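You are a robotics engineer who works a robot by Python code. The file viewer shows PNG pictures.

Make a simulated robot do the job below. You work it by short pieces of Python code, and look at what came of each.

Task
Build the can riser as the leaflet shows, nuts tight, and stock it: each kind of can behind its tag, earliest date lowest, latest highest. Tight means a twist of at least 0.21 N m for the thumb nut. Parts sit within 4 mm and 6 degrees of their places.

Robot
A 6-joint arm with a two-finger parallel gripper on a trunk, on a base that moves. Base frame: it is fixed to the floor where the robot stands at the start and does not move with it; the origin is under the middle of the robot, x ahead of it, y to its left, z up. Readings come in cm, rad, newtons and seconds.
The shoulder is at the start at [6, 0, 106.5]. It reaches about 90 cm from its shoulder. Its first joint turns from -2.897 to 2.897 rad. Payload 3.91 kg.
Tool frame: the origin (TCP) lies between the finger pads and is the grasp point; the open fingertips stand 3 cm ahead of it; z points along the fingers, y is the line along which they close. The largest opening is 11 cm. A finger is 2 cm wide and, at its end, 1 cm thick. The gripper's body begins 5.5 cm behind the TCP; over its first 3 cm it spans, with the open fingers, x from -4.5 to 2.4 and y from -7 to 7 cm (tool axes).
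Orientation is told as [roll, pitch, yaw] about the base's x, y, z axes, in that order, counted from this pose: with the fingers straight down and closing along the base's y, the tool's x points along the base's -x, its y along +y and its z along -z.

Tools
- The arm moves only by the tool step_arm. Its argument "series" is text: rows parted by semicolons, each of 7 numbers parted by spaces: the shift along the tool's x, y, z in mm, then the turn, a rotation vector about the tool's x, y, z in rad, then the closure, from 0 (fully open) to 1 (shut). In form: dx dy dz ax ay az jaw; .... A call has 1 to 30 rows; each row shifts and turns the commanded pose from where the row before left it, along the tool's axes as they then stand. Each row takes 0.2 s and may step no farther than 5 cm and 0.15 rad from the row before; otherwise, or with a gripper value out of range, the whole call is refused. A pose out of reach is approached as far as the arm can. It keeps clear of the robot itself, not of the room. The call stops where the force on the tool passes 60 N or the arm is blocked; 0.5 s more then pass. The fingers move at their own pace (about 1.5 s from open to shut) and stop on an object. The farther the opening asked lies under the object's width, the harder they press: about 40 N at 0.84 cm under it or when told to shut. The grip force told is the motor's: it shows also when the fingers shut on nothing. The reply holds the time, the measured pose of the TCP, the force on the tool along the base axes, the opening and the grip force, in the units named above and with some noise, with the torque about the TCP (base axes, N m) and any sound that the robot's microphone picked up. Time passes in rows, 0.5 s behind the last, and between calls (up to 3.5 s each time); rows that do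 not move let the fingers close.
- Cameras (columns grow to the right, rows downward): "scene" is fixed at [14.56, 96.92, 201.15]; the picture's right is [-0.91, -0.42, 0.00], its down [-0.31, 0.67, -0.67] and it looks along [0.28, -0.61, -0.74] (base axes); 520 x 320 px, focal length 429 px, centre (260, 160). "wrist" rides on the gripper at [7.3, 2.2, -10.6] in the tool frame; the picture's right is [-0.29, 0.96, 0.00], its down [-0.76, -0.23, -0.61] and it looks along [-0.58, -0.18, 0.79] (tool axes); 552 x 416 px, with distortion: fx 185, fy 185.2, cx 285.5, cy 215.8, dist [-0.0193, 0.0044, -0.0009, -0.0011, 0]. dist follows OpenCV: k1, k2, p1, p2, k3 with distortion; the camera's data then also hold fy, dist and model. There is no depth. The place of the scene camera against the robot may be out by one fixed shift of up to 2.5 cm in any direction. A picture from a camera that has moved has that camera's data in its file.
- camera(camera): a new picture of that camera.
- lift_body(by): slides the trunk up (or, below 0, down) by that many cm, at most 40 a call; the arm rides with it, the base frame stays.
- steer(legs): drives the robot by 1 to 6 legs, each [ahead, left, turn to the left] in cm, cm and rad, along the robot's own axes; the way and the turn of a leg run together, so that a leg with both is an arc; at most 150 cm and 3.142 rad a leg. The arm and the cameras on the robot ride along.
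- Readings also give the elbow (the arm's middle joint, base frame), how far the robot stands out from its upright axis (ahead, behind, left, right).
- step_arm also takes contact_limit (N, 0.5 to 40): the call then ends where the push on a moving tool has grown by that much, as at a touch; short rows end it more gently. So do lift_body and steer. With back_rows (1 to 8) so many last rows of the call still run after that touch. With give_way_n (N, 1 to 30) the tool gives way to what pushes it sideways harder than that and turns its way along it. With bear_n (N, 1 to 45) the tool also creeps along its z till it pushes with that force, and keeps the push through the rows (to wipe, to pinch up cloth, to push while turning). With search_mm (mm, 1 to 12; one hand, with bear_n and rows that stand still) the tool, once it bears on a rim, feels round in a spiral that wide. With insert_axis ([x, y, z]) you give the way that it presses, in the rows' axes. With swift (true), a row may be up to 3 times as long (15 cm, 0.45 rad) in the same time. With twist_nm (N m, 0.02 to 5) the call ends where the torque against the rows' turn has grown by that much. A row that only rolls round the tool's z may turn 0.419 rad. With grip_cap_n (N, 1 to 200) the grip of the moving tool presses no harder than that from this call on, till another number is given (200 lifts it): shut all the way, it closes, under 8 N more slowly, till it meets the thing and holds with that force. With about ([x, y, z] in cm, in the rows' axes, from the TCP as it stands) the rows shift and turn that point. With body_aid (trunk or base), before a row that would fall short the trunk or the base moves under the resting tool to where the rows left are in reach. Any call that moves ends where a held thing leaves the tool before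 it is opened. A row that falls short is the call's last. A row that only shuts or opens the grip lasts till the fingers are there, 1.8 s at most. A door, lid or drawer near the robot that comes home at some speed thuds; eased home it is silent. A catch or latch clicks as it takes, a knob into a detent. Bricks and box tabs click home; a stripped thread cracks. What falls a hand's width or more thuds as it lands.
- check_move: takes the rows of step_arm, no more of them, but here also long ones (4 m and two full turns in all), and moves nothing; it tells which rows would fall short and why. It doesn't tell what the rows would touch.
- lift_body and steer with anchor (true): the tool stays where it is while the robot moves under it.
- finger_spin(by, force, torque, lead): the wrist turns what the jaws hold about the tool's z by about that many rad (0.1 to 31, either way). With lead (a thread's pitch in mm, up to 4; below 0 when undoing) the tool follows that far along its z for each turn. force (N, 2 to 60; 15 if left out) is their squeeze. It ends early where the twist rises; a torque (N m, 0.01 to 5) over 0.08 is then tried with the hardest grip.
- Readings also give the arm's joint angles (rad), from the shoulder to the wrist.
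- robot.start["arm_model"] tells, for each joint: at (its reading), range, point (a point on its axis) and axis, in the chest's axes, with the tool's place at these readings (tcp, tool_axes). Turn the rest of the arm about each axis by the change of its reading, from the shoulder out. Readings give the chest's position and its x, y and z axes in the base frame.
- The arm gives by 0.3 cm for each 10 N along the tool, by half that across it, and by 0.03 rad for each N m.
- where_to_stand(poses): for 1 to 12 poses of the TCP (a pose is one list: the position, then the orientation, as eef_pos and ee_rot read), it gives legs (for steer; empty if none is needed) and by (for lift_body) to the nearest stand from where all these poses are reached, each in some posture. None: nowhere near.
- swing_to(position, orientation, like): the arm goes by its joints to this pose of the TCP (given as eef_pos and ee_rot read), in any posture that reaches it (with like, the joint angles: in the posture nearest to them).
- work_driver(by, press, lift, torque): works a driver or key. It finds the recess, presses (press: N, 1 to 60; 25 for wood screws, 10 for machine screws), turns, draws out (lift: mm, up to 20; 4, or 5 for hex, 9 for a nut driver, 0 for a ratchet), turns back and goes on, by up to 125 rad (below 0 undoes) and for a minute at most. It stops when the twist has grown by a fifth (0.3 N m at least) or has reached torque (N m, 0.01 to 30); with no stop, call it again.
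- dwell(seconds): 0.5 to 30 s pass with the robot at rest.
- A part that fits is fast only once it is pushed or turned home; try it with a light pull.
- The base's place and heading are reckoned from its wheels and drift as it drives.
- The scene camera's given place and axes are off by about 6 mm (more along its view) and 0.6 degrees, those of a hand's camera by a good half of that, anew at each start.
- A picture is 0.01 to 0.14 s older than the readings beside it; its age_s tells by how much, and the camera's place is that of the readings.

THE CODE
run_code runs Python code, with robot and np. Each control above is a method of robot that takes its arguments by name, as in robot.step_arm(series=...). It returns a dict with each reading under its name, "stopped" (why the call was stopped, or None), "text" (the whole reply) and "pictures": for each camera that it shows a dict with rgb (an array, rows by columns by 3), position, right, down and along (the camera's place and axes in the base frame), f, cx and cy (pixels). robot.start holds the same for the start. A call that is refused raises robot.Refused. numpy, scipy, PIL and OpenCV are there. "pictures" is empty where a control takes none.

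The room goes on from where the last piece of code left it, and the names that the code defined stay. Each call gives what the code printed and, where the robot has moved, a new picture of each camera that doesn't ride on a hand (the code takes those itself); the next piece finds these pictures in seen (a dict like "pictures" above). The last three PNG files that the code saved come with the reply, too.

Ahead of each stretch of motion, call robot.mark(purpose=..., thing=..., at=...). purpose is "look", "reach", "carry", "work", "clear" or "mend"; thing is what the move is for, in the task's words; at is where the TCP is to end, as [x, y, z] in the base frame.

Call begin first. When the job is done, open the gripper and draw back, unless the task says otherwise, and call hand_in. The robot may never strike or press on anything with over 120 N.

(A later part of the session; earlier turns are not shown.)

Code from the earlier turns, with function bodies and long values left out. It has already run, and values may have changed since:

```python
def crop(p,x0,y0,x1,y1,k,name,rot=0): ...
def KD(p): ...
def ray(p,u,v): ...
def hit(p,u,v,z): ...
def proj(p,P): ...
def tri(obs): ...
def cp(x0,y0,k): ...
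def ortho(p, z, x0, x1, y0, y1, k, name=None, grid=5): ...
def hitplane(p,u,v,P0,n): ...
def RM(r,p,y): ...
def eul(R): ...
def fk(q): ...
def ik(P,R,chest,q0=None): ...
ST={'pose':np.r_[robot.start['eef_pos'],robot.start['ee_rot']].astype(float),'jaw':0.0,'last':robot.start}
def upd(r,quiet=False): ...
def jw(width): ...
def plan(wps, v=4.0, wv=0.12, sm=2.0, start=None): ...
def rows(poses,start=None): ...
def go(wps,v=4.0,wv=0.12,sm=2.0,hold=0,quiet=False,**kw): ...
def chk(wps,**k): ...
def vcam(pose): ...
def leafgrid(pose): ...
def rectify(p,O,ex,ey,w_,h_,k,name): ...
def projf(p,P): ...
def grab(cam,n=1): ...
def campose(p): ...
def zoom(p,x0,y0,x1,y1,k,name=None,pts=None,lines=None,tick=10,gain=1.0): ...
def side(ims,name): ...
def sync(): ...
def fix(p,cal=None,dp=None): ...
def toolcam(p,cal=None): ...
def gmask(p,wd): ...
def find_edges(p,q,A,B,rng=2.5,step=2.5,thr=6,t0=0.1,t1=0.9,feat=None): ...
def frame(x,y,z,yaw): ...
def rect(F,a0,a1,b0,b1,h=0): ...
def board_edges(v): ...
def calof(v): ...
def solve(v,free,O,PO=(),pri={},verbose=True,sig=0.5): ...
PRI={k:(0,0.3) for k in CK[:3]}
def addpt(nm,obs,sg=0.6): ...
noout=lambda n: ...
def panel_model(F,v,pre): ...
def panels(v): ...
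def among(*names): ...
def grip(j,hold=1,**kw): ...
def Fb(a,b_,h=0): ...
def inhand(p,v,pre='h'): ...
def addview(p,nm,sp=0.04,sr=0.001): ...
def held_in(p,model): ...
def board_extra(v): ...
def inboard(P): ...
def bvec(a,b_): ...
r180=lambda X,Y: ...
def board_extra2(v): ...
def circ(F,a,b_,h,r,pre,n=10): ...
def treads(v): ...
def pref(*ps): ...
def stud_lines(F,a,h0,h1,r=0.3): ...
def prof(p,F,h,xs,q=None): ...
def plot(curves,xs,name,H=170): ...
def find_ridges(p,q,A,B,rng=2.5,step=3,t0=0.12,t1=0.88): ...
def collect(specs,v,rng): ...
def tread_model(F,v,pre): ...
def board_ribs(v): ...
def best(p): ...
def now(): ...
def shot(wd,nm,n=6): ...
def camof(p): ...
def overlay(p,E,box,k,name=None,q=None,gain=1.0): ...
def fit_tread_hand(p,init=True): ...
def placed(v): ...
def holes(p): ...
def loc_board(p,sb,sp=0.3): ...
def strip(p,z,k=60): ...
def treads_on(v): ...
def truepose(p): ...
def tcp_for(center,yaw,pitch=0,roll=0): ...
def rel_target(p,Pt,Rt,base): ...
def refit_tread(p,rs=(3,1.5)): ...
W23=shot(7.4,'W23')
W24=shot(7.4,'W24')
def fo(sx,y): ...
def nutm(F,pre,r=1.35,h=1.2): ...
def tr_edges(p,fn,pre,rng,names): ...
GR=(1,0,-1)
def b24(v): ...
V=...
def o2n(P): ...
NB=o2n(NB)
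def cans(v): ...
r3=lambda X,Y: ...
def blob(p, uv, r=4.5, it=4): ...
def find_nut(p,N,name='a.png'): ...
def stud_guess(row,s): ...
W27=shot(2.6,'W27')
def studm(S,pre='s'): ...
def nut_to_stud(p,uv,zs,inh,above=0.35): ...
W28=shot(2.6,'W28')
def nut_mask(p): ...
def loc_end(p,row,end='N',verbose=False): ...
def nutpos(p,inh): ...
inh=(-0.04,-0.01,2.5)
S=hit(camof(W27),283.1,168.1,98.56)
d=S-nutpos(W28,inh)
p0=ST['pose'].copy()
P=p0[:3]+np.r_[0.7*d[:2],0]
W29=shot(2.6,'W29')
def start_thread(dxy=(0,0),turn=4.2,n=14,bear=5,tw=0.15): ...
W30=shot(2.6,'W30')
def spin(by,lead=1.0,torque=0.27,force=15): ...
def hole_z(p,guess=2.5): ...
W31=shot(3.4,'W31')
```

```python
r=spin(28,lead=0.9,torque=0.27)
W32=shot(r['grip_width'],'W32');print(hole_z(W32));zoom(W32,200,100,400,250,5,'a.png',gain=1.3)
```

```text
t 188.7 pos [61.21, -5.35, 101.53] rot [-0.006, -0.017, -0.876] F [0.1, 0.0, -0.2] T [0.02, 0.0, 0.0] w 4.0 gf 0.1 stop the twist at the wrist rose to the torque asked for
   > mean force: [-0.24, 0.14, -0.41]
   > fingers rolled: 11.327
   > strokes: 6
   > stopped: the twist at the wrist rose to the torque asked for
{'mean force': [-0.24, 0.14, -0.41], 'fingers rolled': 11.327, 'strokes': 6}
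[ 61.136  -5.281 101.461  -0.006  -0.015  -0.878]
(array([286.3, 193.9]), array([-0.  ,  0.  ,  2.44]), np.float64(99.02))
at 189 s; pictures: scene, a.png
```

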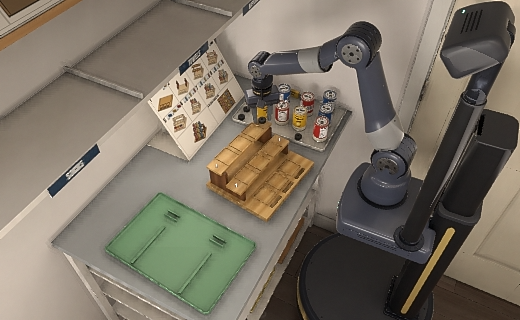

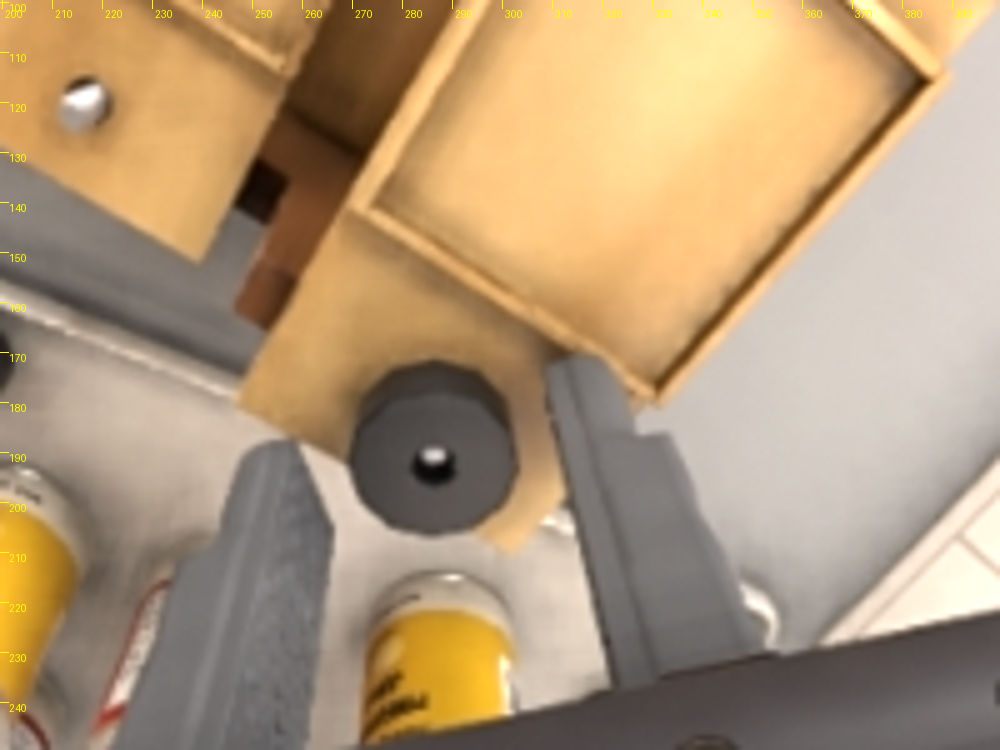

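```python
def nut_fit(p,N,name=None,freez=False):
    V.update(ux=N[0],uy=N[1],uz=N[2])
    def fn(v):
        F=frame(v['ux'],v['uy'],v['uz'],0);q=camof(p);d=np.array([v['ux'],v['uy']])-q['position'][:2];a0=np.arctan2(d[1],d[0]);E={}
        for i,a_ in enumerate(np.linspace(-1.3,1.3,9)):
            for nm,aa,h in(('t',a0+a_,0),('b',a0+np.pi+a_,-1.1)):
                c_,s_=np.cos(aa),np.sin(aa);r_=1.31;dd=.17
                E[nm+str(i)]=(F(r_*c_+dd*s_,r_*s_-dd*c_,h),F(r_*c_-dd*s_,r_*s_+dd*c_,h))
        return E
    for rng in(3,1.5):
        O=collect([(p,fn,None)],V,rng);V.update(solve(V,['ux','uy']+(['uz'] if freez else []),O,(),PRI,verbose=False))
    X=np.array([V['ux'],V['uy'],V['uz']])
    if name:
        u0,v0=projf(camof(p),X)[0].astype(int);overlay(p,fn(V),(u0-45,max(0,v0-40),u0+45,v0+40),8,name,gain=1.6)
    return X
for z in(98.5,98.62,98.8):print(nut_fit(W32,[61.2,-5.25,z]))
p0=ST['pose'].copy();N=NB+[0,0.08,-0.03]
robot.mark(purpose='reach',thing='second thumb nut',at=[N[0],N[1],90.2])
go([(p0[0],p0[1],104,0,0,p0[5]+0.05,jw(4.2),2.5),(N[0]+1,N[1]+1,102,0,0,1.2,jw(4.2)),(N[0],N[1],97,0,0,1.45,jw(4.2)),(N[0],N[1],92.2,0,0,1.45,jw(4.2),2)],v=3.5,wv=0.14)
W33=shot(4.2,'W33');print(W33['tcp']);X=find_nut(W33,N);print(X,X-W33['tcp'][0])
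```

```text
[61.208 -5.415 98.5  ]
[61.225 -5.402 98.62 ]
[61.167 -5.357 98.8  ]
t 193.4 pos [50.31, -13.57, 92.25] rot [-0.001, 0.002, 1.454] F [0.8, 0.2, -0.1] T [-0.01, 0.01, -0.02] w 4.19 gf 0.0 stop None
   > joints allow a turn about the tool's z of: [4.712, -1.222]
(array([ 50.264, -13.602,  92.242]), array([-0.001,  0.002,  1.452]))
[ 50.124 -13.675  87.762] [-0.14  -0.073 -4.48 ]
at 193 s; pictures: scene, a.png
```

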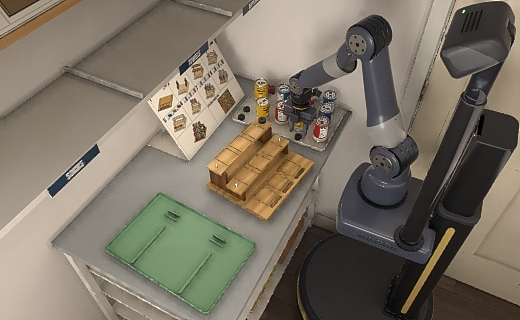

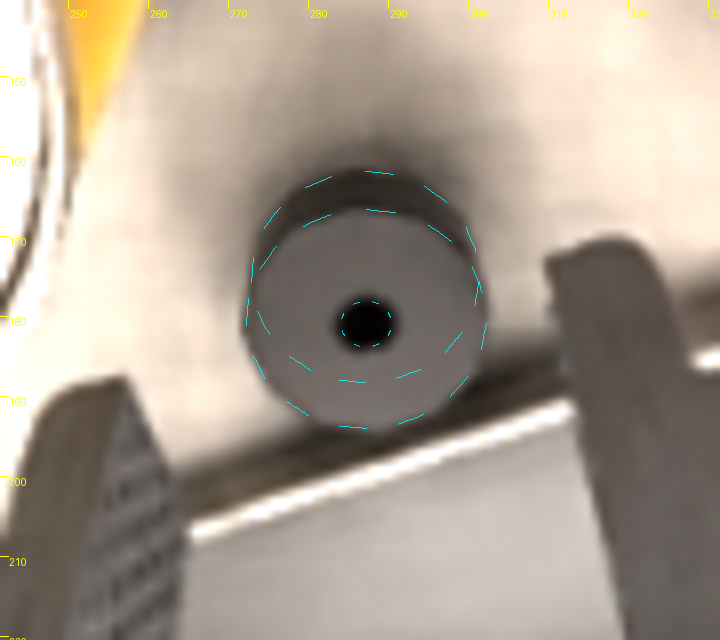

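```python
def take_nut(p,X,nm,op=3.8):
    p0=ST['pose'].copy();d=X-p['tcp'][0];E_=p['tcp'][1]
    r=go([(p0[0]+0.8*d[0],p0[1]+0.8*d[1],p0[2]+d[2]+2.42,p0[3]-0.6*E_[0],p0[4]-0.6*E_[1],p0[5],jw(op),1.0)],sm=1,contact_limit=6)
    assert not r['stopped']
    grip(1.0,1)
    w_=shot(2.6,nm);Y=find_nut(w_,np.r_[w_['tcp'][0][:2],X[2]],None);ih=RM(*w_['tcp'][1]).T@(Y-w_['tcp'][0]);print('in hand',ih,hole_z(w_));return ih
inh=take_nut(W33,X,'W34')
S=stud_guess('a',-1)+[0.05,-0.05,-0.16];print(S)
p0=ST['pose'].copy()
robot.mark(purpose='carry',thing='second thumb nut onto the lower right stud',at=[S[0],S[1],S[2]+3.6])
go([(p0[0],p0[1],100.5,*p0[3:],1,3.5),(S[0],S[1]-0.5,S[2]+7.5,*p0[3:],1),(S[0],S[1],S[2]+7.4,*p0[3:],1)],v=3.5)
W35=shot(2.6,'W35');print(W35['tcp']);loc_end(W35,'a',verbose=True)
def show_stud(p,S,name='a.png'):
    E=treads_on(V);E.update(studm(S));u0,v0=projf(camof(p),S)[0].astype(int)
    side([overlay(p,E,(200,80,380,250),5),zoom(p,u0-20,v0-22,u0+20,v0+18,20,tick=5,lines=[projf(camof(p),np.array(e_)) for k,e_ in studm(S).items() if k[1]=='t'])],name)
show_stud(W35,S)
```

```text
t 194.8 pos [50.25, -13.86, 90.13] rot [0.001, 0.002, 1.454] F [-0.4, 0.0, -0.7] T [0.01, 0.0, -0.01] w 3.87 gf 0.1 stop None
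   > joints allow a turn about the tool's z of: [4.712, -1.047]
t 195.3 pos [50.29, -13.93, 90.16] rot [0.001, 0.002, 1.454] F [0.0, -0.3, -0.3] T [0.0, -0.01, 0.01] w 2.6 gf 40.5 stop None
   > mean force: [0.1, 0.1, 0.17]
   > joints allow a turn about the tool's z of: [4.712, -1.047]
in hand [-0.135 -0.021  2.348] (array([286.5, 195.9]), array([-0.  ,  0.02,  2.12]), np.float64(87.99))
[53.717 -3.93  94.012]
t 197.6 pos [53.78, -3.97, 101.42] rot [0.001, 0.002, 1.454] F [-0.2, -0.4, -0.1] T [0.02, -0.02, 0.03] w 2.6 gf 40.4 stop None
   > joints allow a turn about the tool's z of: [4.538, -1.396]
(array([ 53.733,  -3.886, 101.342]), array([0.   , 0.001, 1.452]))
W35_x=0.05043(0.022)  W35_y=0.04579(0.029)  W35_z=-0.004633(0.046)  W35_a=5.135e-06(0.001)  W35_b=-2.197e-06(0.001)  W35_c=-8.332e-06(0.001)
rms 0.08690321008323947 53
at 198 s; pictures: scene, a.png
```

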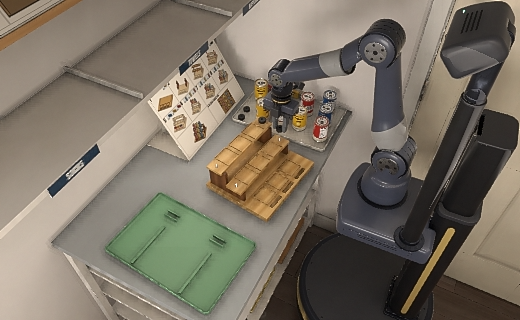

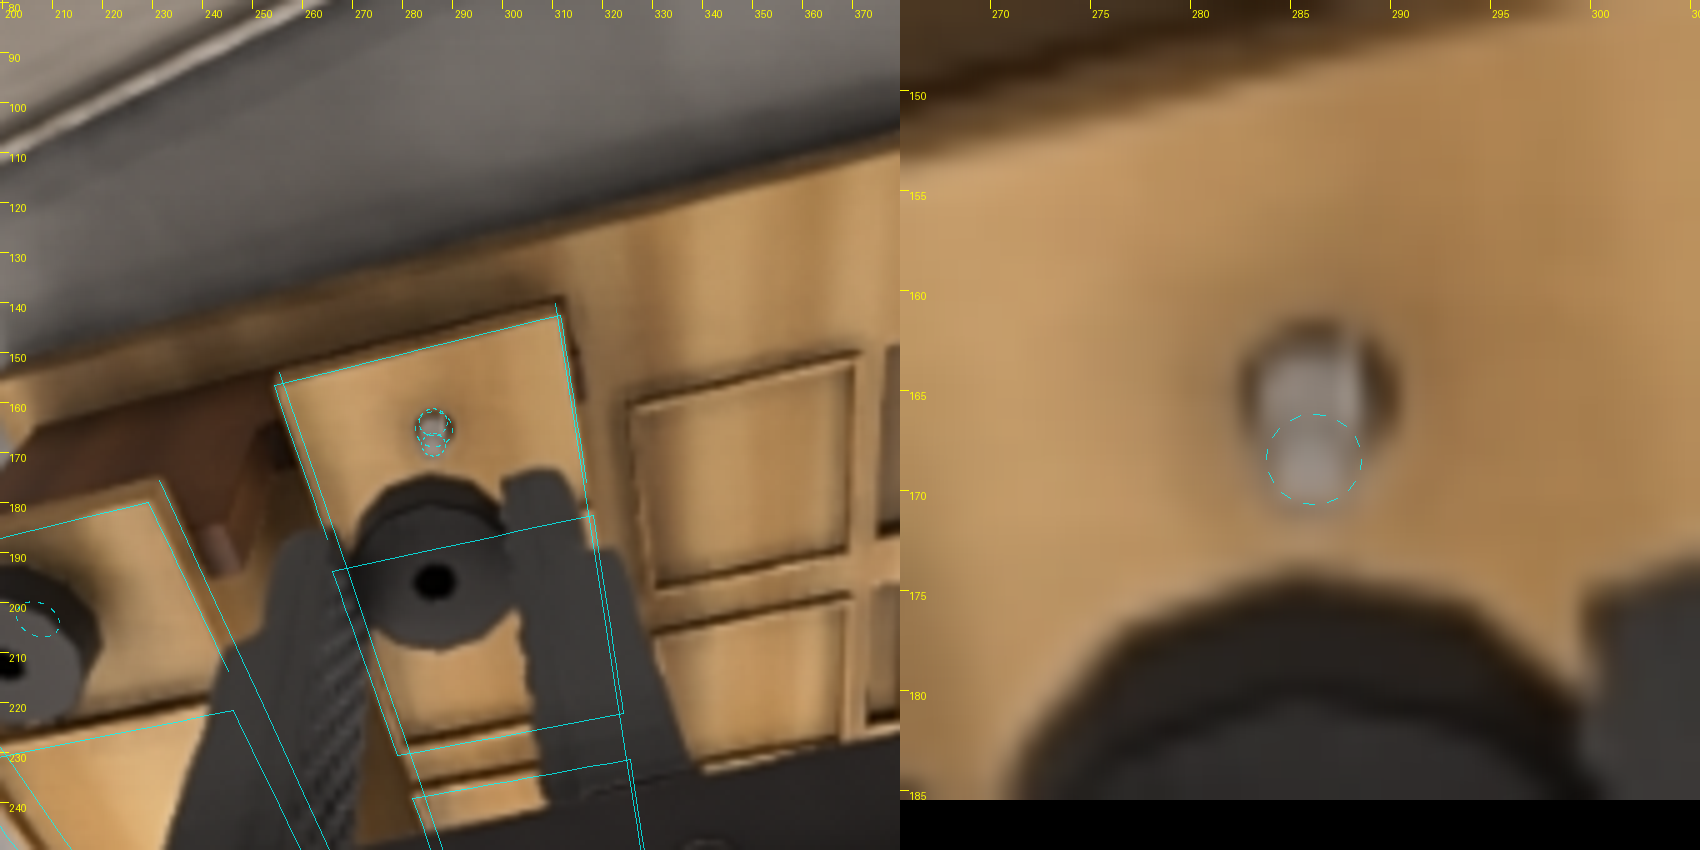

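```python
def over_stud(p,uv,zs,inh,row,end,nm,above=0.62):
    S=hit(camof(p),*uv,zs);P,R=truepose(p);E_=eul(R)
    Pt=S-RM(0,0,E_[2])@np.array([inh[0],inh[1],inh[2]+1.1]);p0=ST['pose'].copy();d=Pt-P
    t=np.r_[p0[:2]+0.7*d[:2],p0[2]+d[2]+above,p0[3]-0.6*E_[0],p0[4]-0.6*E_[1],p0[5]]
    go([(*t,1,1.2)],sm=1.5,quiet=True)
    w_=shot(2.6,nm);loc_end(w_,row,end,verbose=True);d=S-nutpos(w_,inh);print('stud',S,'left',d,w_['tcp'][1]);return S,d,w_
def start_thread(dxy=(0,0),inh=(0,0,0),turn=4.2,n=14,bear=5,tw=0.15):
    R=RM(*ST['pose'][3:6]);d=R.T@np.r_[dxy[0],dxy[1],0]*10
    L=['%.3f %.3f 0 0 0 0 1'%(d[0],d[1])]+['0 0 0 0 0 0 1']*3+['0 0 0 0 0 %.4f 1'%(turn/n)]*n
    z0=now();r=upd(robot.step_arm(series='; '.join(L),bear_n=bear,twist_nm=tw,about=[float(inh[0]),float(inh[1]),0.0]))
    ST['pose'][5]-=turn;sync();print('moved',ST['pose']-z0);return r
inh=(-0.11,0.0,2.35)
S,d,W36=over_stud(W35,(286.1,168.9),94.01,inh,'a','N','W36')
overlay(W36,treads_on(V),(220,100,390,250),5,'a.png')
```

```text
W36_x=0.02888(0.019)  W36_y=0.09182(0.028)  W36_z=-0.00499(0.043)  W36_a=7.227e-06(0.001)  W36_b=4.71e-06(0.001)  W36_c=-2.229e-06(0.001)
rms 0.11013290567324535 43
stud [53.746 -3.893 94.01 ] left [ 0.018  0.041 -0.534] [0.001 0.002 1.453]
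at 199 s; pictures: scene, a.png
```

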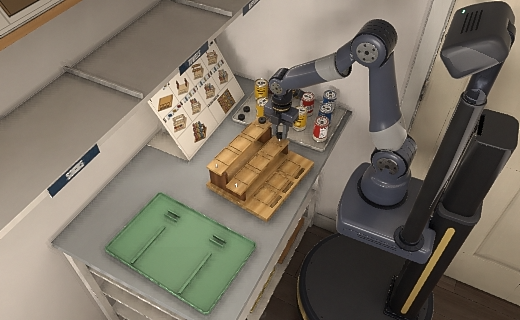

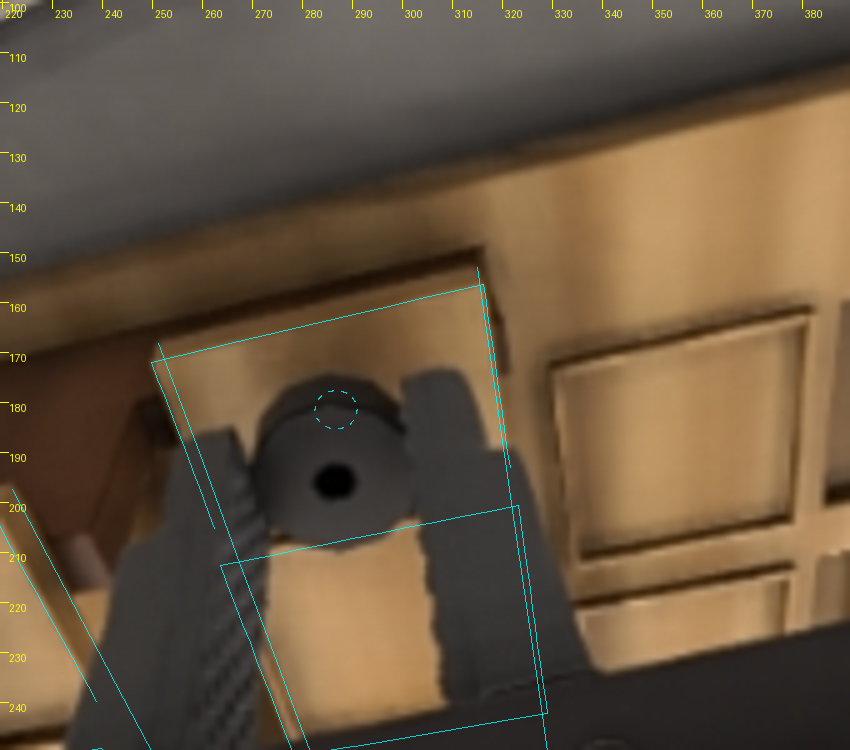

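```python
robot.mark(purpose='work',thing='second thumb nut: screw it down',at=[S[0],S[1],S[2]+2.9])
r=start_thread(0.6*d[:2],inh)
W37=shot(2.6,'W37');print(hole_z(W37));zoom(W37,200,100,400,250,5,'a.png',gain=1.3)
```

```text
t 202.9 pos [53.82, -3.89, 97.23] rot [0.0, 0.003, -2.754] F [0.9, -1.0, 2.8] T [0.01, 0.05, 0.02] w 2.6 gf 40.0 stop None
   > joints allow a turn about the tool's z of: [0.349, -5.585]
moved [ 0.105  0.267 -0.84   0.     0.002 -4.207]
(array([286.1, 196. ]), array([ 0.  , -0.01,  2.1 ]), np.float64(95.06))
at 203 s; pictures: scene, a.png
```

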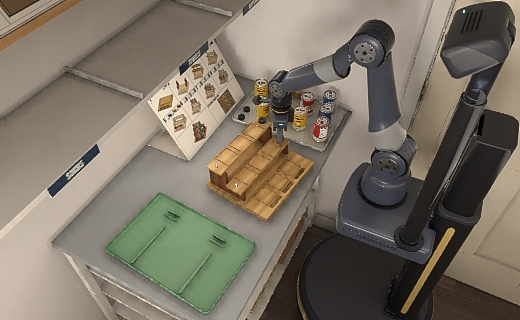

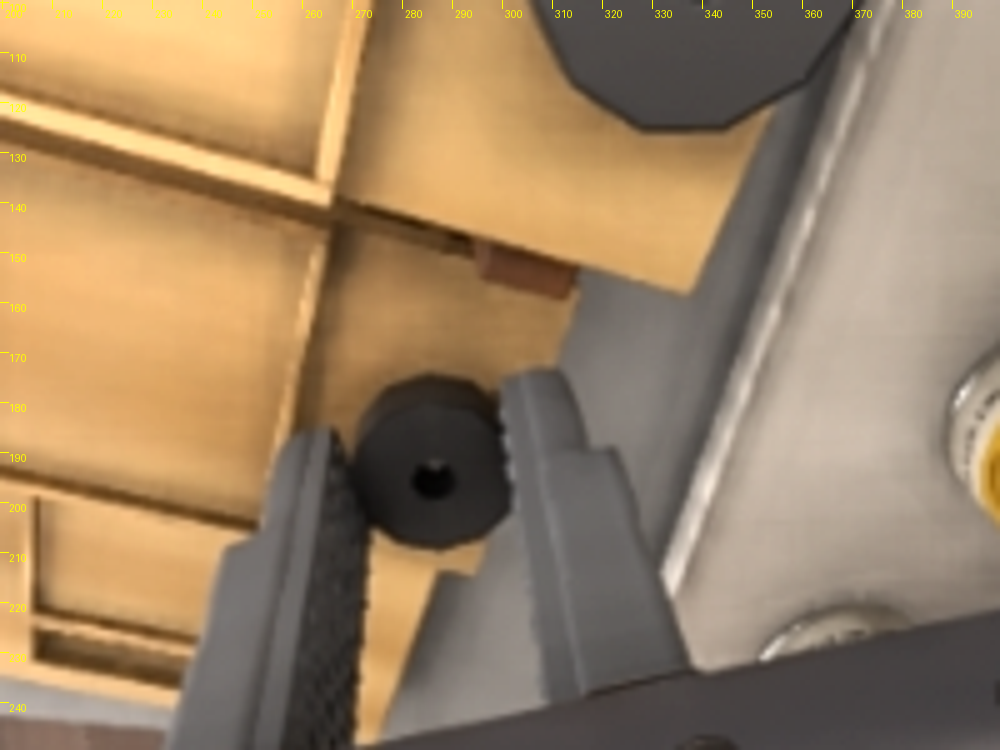

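```python
r=spin(31,lead=1.0,torque=0.27)
W38=shot(r['grip_width'],'W38');zoom(W38,200,100,400,250,5,'a.png',gain=1.3)
```

```text
t 262.8 pos [53.63, -3.93, 97.04] rot [0.007, -0.004, -2.762] F [0.4, -0.5, -0.7] T [0.03, -0.01, -0.01] w 4.15 gf 0.1 stop None
   > mean force: [-0.09, -0.35, -0.17]
   > fingers rolled: 15.708
   > strokes: 6
{'mean force': [-0.09, -0.35, -0.17], 'fingers rolled': 15.708, 'strokes': 6}
[53.592 -3.892 96.863  0.006 -0.004 -2.763]
at 263 s; pictures: scene, a.png
```

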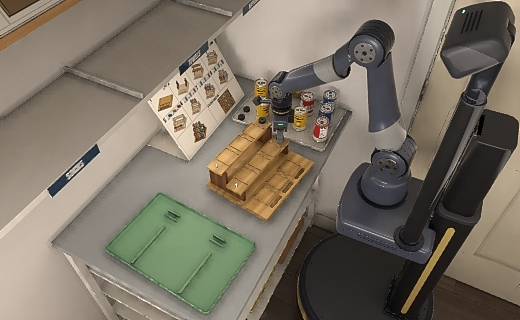

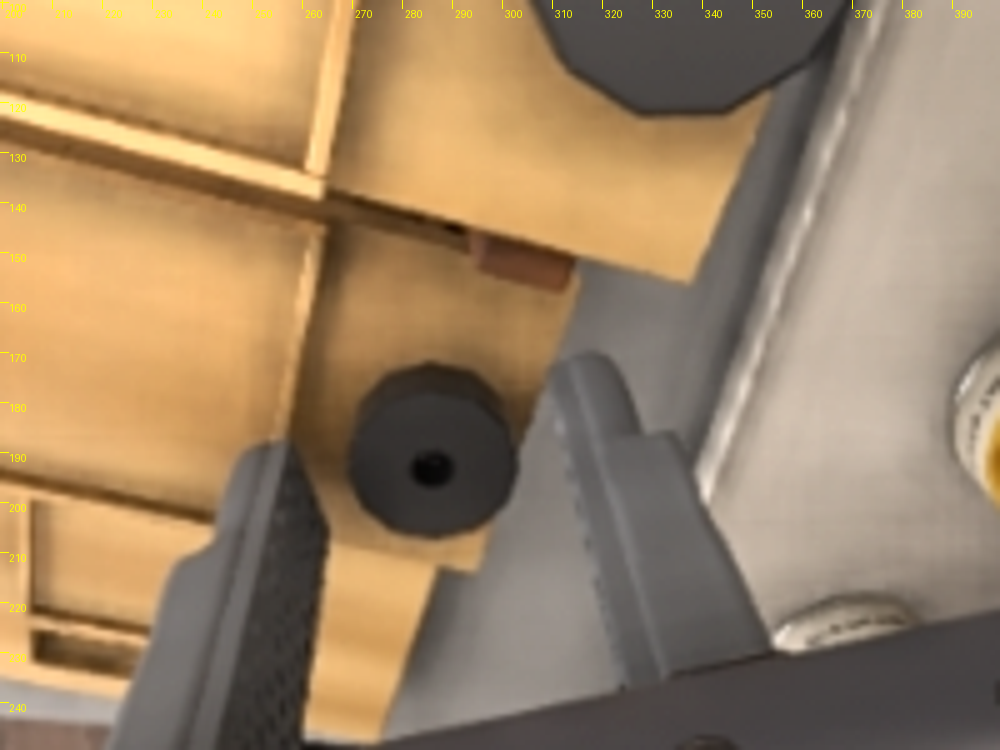

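```python
r=spin(15,lead=1.0,torque=0.27)
W39=shot(r['grip_width'],'W39');zoom(W39,200,100,400,250,5,'a.png',gain=1.3)
```

```text
t 305.2 pos [53.6, -3.99, 97.05] rot [-0.002, -0.011, -1.295] F [0.0, 0.0, -1.2] T [-0.03, 0.0, 0.0] w 4.11 gf 0.1 stop the twist at the wrist rose to the torque asked for
   > mean force: [0.23, 0.18, 0.14]
   > fingers rolled: 5.445
   > strokes: 5
   > stopped: the twist at the wrist rose to the torque asked for
{'mean force': [0.23, 0.18, 0.14], 'fingers rolled': 5.445, 'strokes': 5}
[53.607 -3.881 96.923 -0.001 -0.008 -1.294]
at 305 s; pictures: scene, a.png
```

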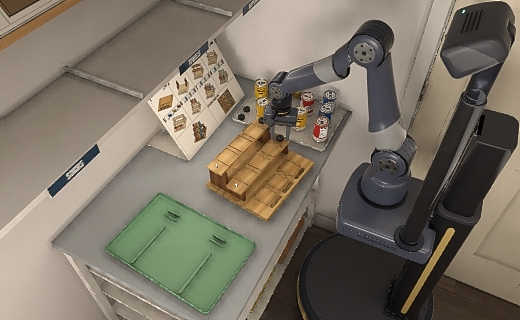

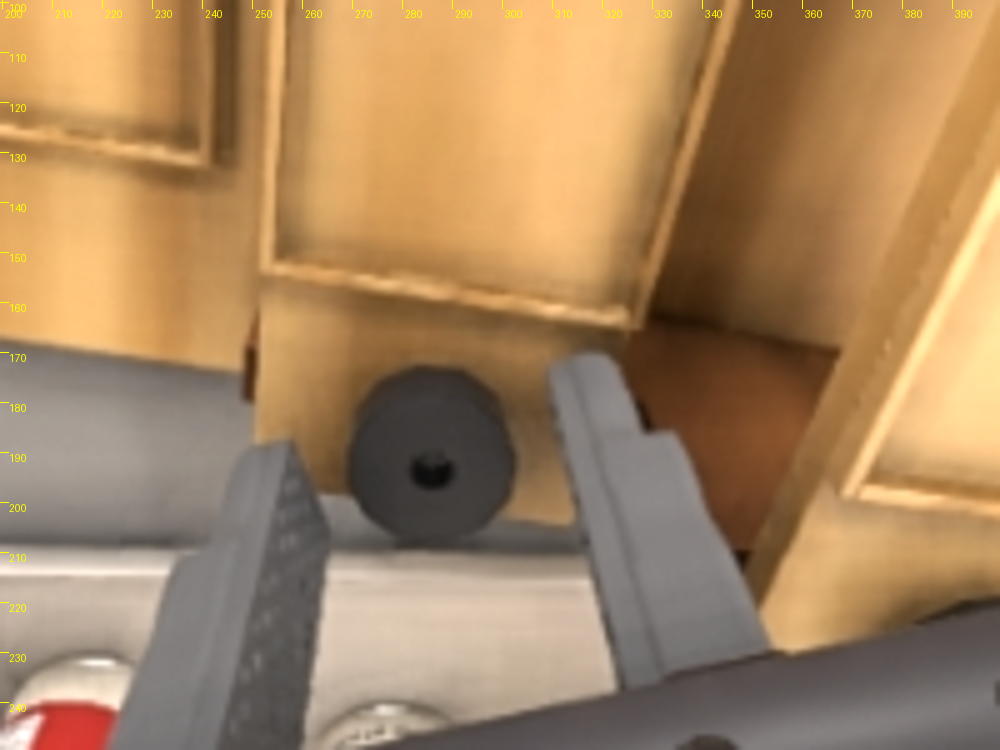

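```python
ims=[]
for z in(87.2,87.76):
    side([ortho(camof(p),z,70,80,-23,-9,42,grid=1) for p in(W23,W24,W27)],'a.png' if z<87.5 else 'b.png')
```

```text
at 305 s; pictures: a.png, b.png
```

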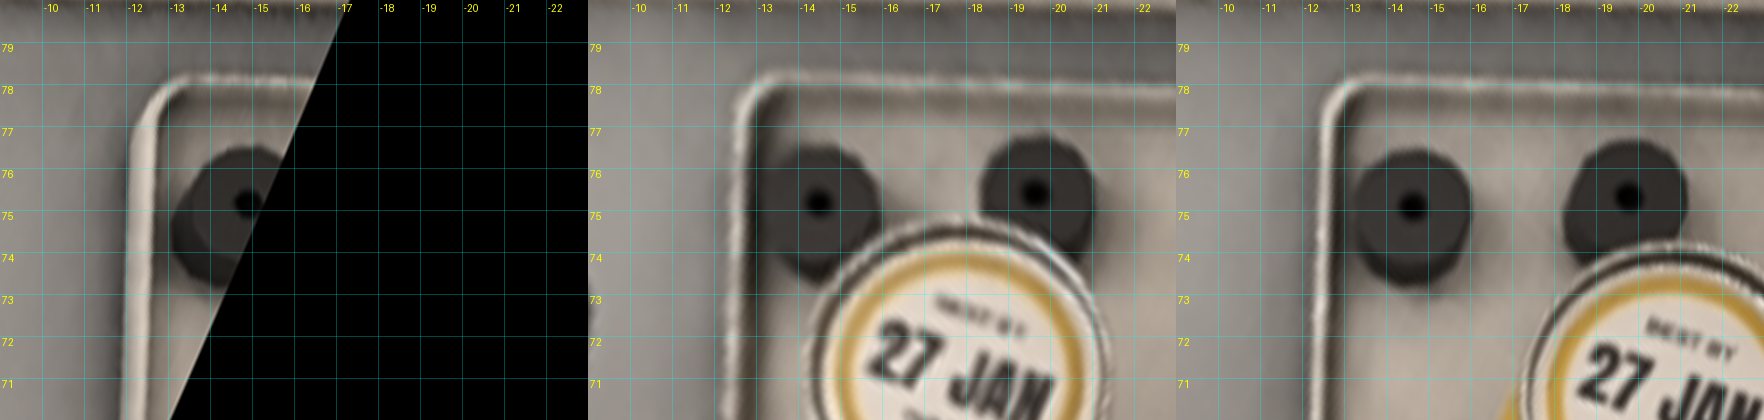

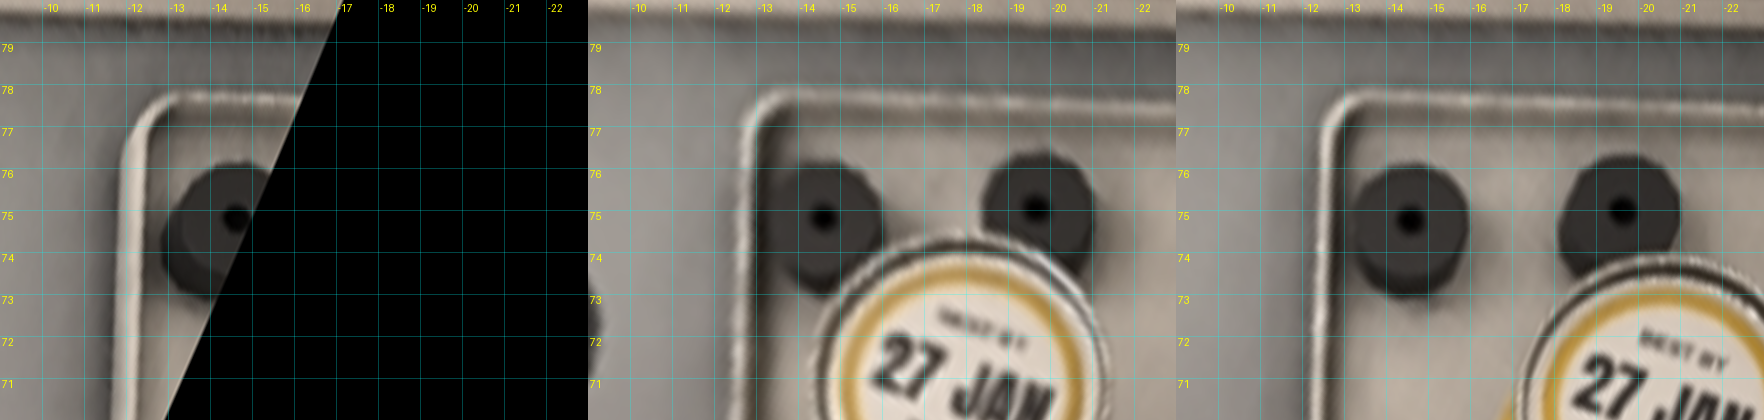

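```python
p0=ST['pose'].copy();N=np.array([74.78,-14.56,87.76])
robot.mark(purpose='reach',thing='third thumb nut',at=[N[0],N[1],90.2])
go([(p0[0],p0[1],102,0,0,p0[5]+0.05,jw(4.0),2.5),(60,-12,103,0,0,0.2,jw(3.8)),(N[0]-1,N[1]+0.5,99.5,0,0,1.35,jw(3.6)),(N[0],N[1],96,0,0,1.45,jw(3.6)),(N[0],N[1],92.2,0,0,1.45,jw(3.6),2)],v=3.5,wv=0.14)
W40=shot(3.6,'W40');print(W40['tcp']);X=find_nut(W40,N);print(X,X-W40['tcp'][0]);crop(W40,0,0,552,280,2,'b.png',180)
```

```text
t 310.8 pos [74.84, -14.7, 92.17] rot [0.001, 0.004, 1.45] F [-0.8, 0.6, -0.1] T [-0.01, -0.02, 0.04] w 3.67 gf 0.0 stop None
   > joints allow a turn about the tool's z of: [4.538, -1.222]
(array([ 74.764, -14.577,  91.999]), array([0.003, 0.006, 1.448]))
[ 74.493 -14.586  87.76 ] [-0.271 -0.008 -4.239]
at 311 s; pictures: scene, a.png, b.png
```

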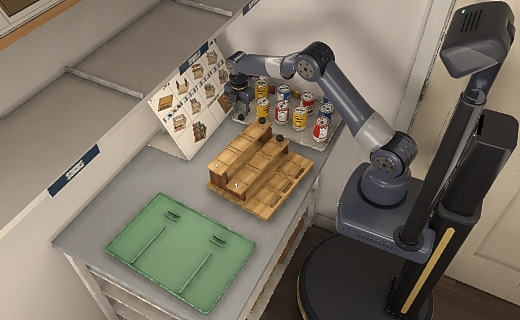

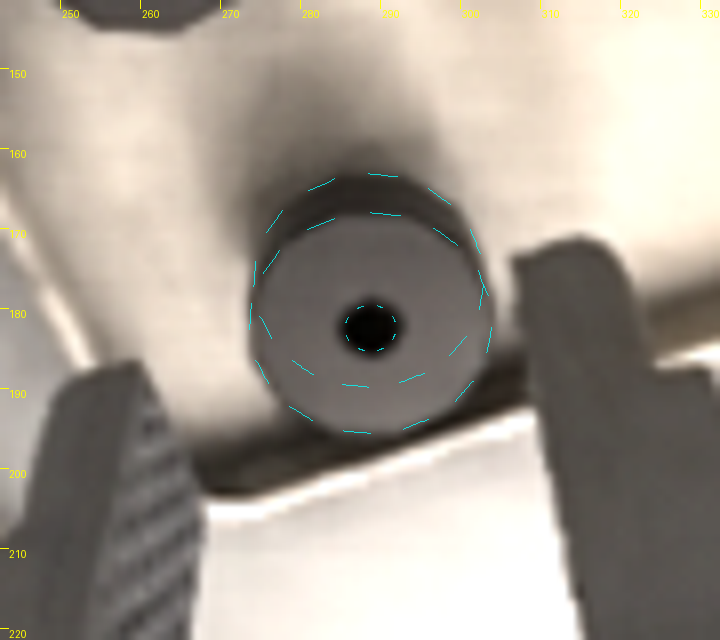

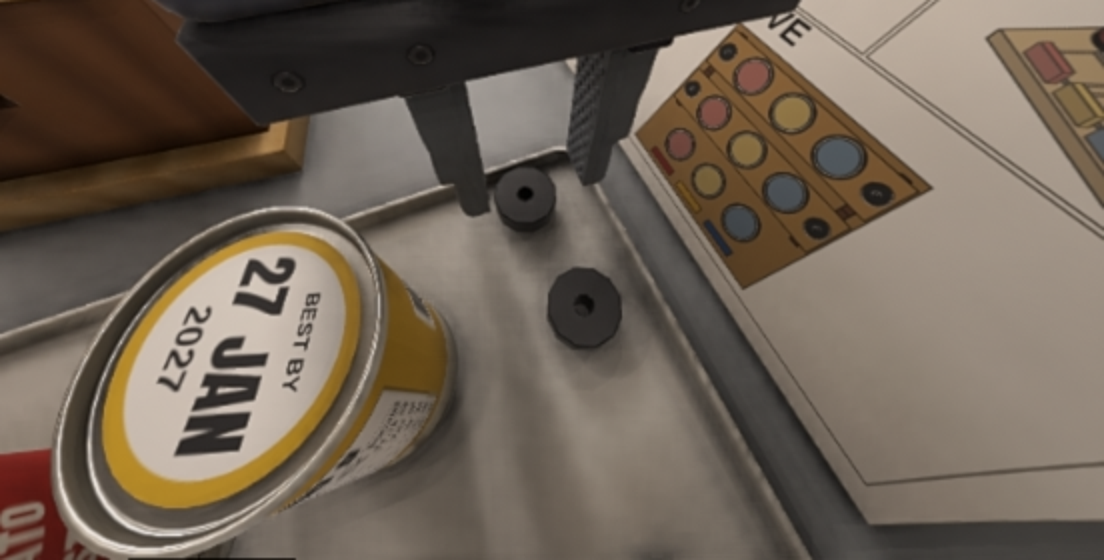

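```python
ND=find_nut(W40,np.array([74.8,-19.65,87.76]),None);print('D',ND)
inh=take_nut(W40,X,'W41',op=3.6)
S=stud_guess('b',1)+[-0.05,0.03,-0.16];print(S)
p0=ST['pose'].copy()
robot.mark(purpose='carry',thing='third thumb nut onto the upper left stud',at=[S[0],S[1],S[2]+3.6])
go([(p0[0],p0[1],99,*p0[3:],1,3.5),(67,-11,104.5,*p0[3:],1),(S[0]-0.5,S[1]-4,S[2]+7.4,*p0[3:],1),(S[0],S[1],S[2]+7.3,*p0[3:],1,2)],v=4)
def loc_end(p,row,end='N',verbose=False):
    nut_mask(p)
    for k in p['ks']:PRI[k]=(0,{'x':.3,'y':.3,'z':0.05,'a':.001,'b':.001,'c':.001}[k[-1]])
    for rng in(2.5,1.3):
        q=camof(p);E=treads_on(V);O=[]
        L=[(row+'end'+end,None),(row+'side'+end+'M',GR if row=='b' else None),(row+'side'+end+'P',None)]
        if end=='F':
            L+=[(row+'rs1M',GR if row=='b' else None),(row+'rs1P',None)]
            O+=collect([(p,treads_on,among(row+'rc1M',row+'rc1P',row+'rc0P'))],V,rng)
        for nm,ft in L:
            s=find_edges(p,q,*E[nm],rng,feat=ft)
            if len(s):O.append((p,treads_on,nm,s))
        V.update(solve(V,p['ks'],O,(),PRI,verbose=verbose and rng<2))
W42=shot(2.6,'W42');print(W42['tcp']);loc_end(W42,'b','F',verbose=True);show_stud(W42,S)
```

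```text
D [ 74.812 -19.578  87.76 ]
t 311.9 pos [74.6, -14.7, 90.42] rot [0.001, 0.004, 1.448] F [0.2, -0.8, -0.3] T [0.0, 0.02, -0.02] w 3.67 gf 0.1 stop None
   > joints allow a turn about the tool's z of: [4.538, -1.222]
t 312.7 pos [74.66, -14.68, 90.43] rot [0.003, 0.004, 1.45] F [0.0, -0.5, -1.3] T [0.0, -0.04, -0.04] w 2.67 gf 39.7 stop None
   > mean force: [-0.26, -0.07, -0.02]
   > joints allow a turn about the tool's z of: [4.538, -1.222]
in hand [-0.092 -0.009  2.601] (array([286.5, 193.8]), array([-0.  ,  0.02,  2.45]), np.float64(87.92))
[65.503 20.067 98.56 ]
t 316.9 pos [65.57, 19.9, 105.71] rot [0.003, 0.004, 1.448] F [-0.5, -0.2, 0.4] T [0.03, 0.01, 0.01] w 2.67 gf 40.1 stop None
   > joints allow a turn about the tool's z of: [4.014, -1.92]
(array([ 65.535,  19.97 , 105.65 ]), array([0.004, 0.005, 1.447]))
W42_x=0.1833(0.015)  W42_y=0.1012(0.013)  W42_z=0.06697(0.046)  W42_a=-0.0001035(0.001)  W42_b=3.649e-05(0.001)  W42_c=0.0002445(0.001)
rms 0.20319843007960608 150
at 317 s; pictures: scene, a.png
```

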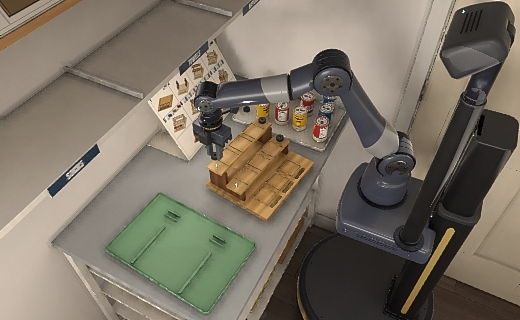

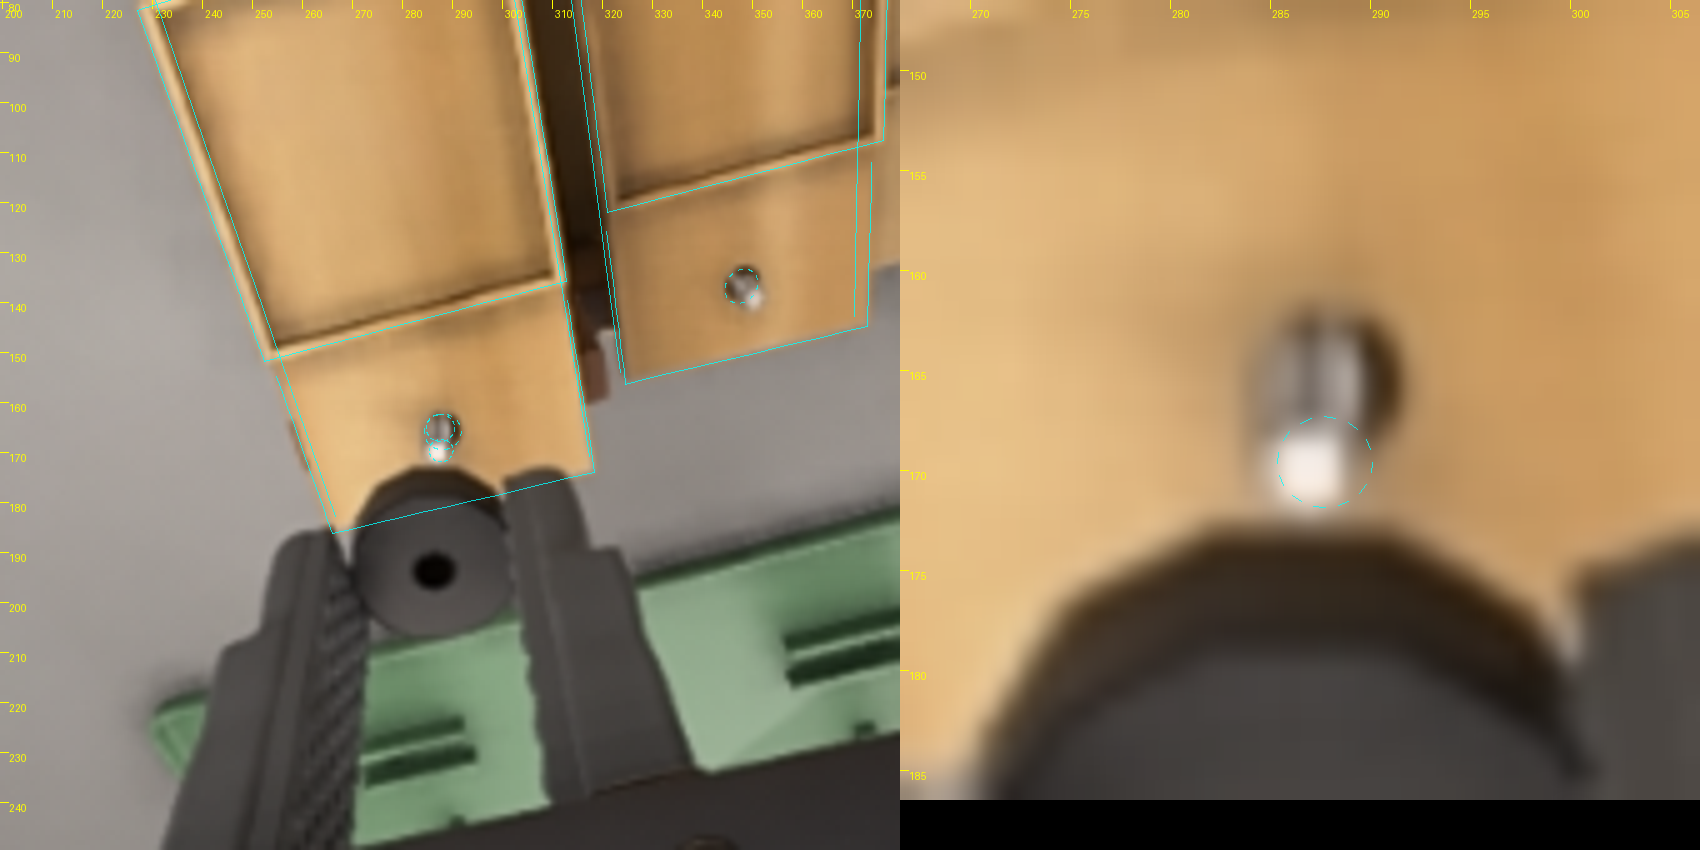

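```python
inh=(-0.06,0.0,2.55)
S,d,W43=over_stud(W42,(286.9,169.8),98.56,inh,'b','F','W43')
assert np.linalg.norm(d[:2])<0.25
robot.mark(purpose='work',thing='third thumb nut: screw it down',at=[S[0],S[1],S[2]+2.9])
r=start_thread(0.7*d[:2],inh,turn=3.7,n=12)
W44=shot(2.6,'W44');print(hole_z(W44));zoom(W44,200,100,400,250,5,'a.png',gain=1.3)
```

```text
W43_x=0.05317(0.013)  W43_y=0.02053(0.01)  W43_z=0.1126(0.037)  W43_a=-0.0001289(0.001)  W43_b=4.374e-05(0.001)  W43_c=0.0002054(0.00099)
rms 0.2362741571356205 151
stud [65.588 20.048 98.56 ] left [-0.012  0.046 -0.729] [-0.002  0.001  1.448]
t 321.8 pos [65.58, 19.95, 102.0] rot [0.0, 0.002, -2.249] F [-1.5, 0.7, 5.9] T [-0.01, 0.04, 0.0] w 2.67 gf 40.0 stop None
   > joints allow a turn about the tool's z of: [0.349, -5.585]
moved [ 0.024  0.11  -0.901  0.002  0.003 -3.698]
(array([286.2, 193.6]), array([-0.  ,  0.  ,  2.48]), np.float64(99.44))
at 322 s; pictures: scene, a.png
```

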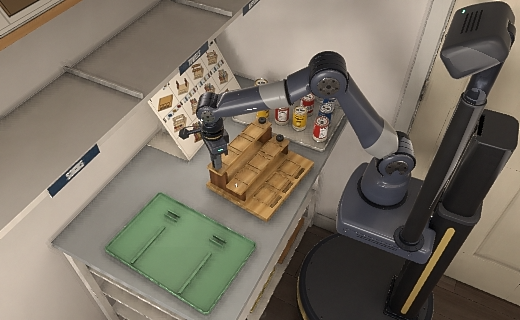

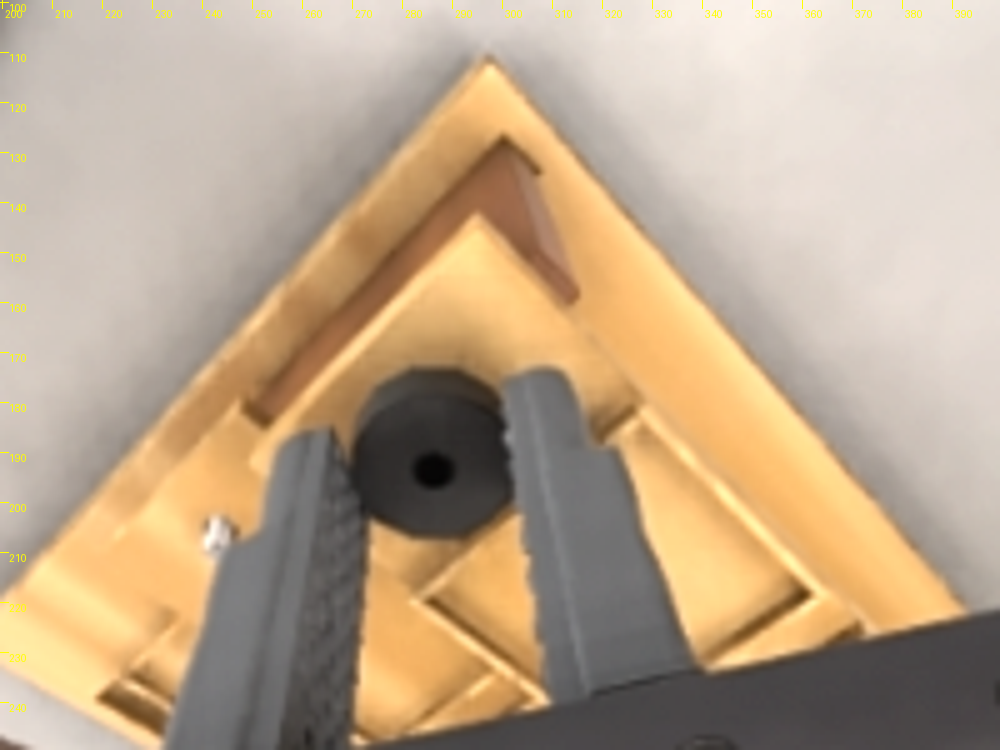

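```python
r=spin(31,lead=1.4,torque=0.27)
W45=shot(r['grip_width'],'W45');print(hole_z(W45));zoom(W45,200,100,400,250,5,'a.png',gain=1.3)
```

```text
t 381.2 pos [65.64, 19.93, 101.76] rot [0.004, -0.001, -2.264] F [-0.2, -0.4, -0.4] T [-0.02, 0.04, -0.03] w 4.23 gf 0.1 stop None
   > mean force: [-0.22, 0.15, -0.42]
   > fingers rolled: 15.708
   > strokes: 6
{'mean force': [-0.22, 0.15, -0.42], 'fingers rolled': 15.708, 'strokes': 6}
[ 65.553  19.986 101.591   0.002  -0.     -2.264]
(array([285.5, 193. ]), array([ 0.02, -0.06,  2.58]), np.float64(99.01))
at 381 s; pictures: scene, a.png
```

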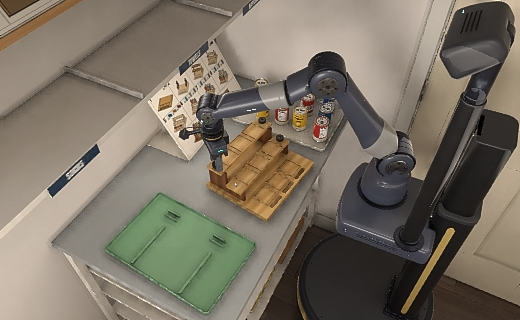

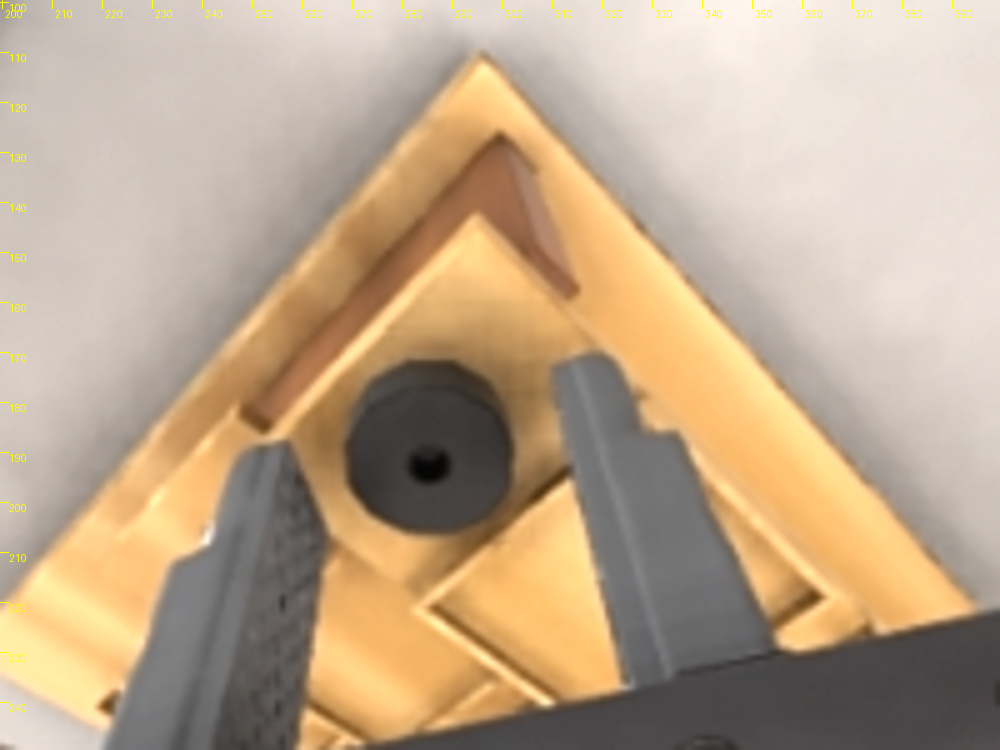

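```python
r=spin(15,lead=1.2,torque=0.27)
W46=shot(r['grip_width'],'W46');print(hole_z(W46));zoom(W46,200,100,400,250,5,'a.png',gain=1.3)
```

```text
t 427.8 pos [65.59, 20.03, 101.66] rot [-0.003, 0.006, 1.196] F [0.4, 0.4, -0.6] T [0.0, -0.02, 0.02] w 4.3 gf 0.0 stop the twist at the wrist rose to the torque asked for
   > mean force: [-0.09, -0.17, -0.02]
   > fingers rolled: 7.016
   > strokes: 5
   > stopped: the twist at the wrist rose to the torque asked for
{'mean force': [-0.09, -0.17, -0.02], 'fingers rolled': 7.016, 'strokes': 5}
[ 65.536  20.143 101.494  -0.003   0.007  -5.089]
(array([285.8, 192.7]), array([ 0.01, -0.04,  2.62]), np.float64(98.87))
at 428 s; pictures: scene, a.png
```

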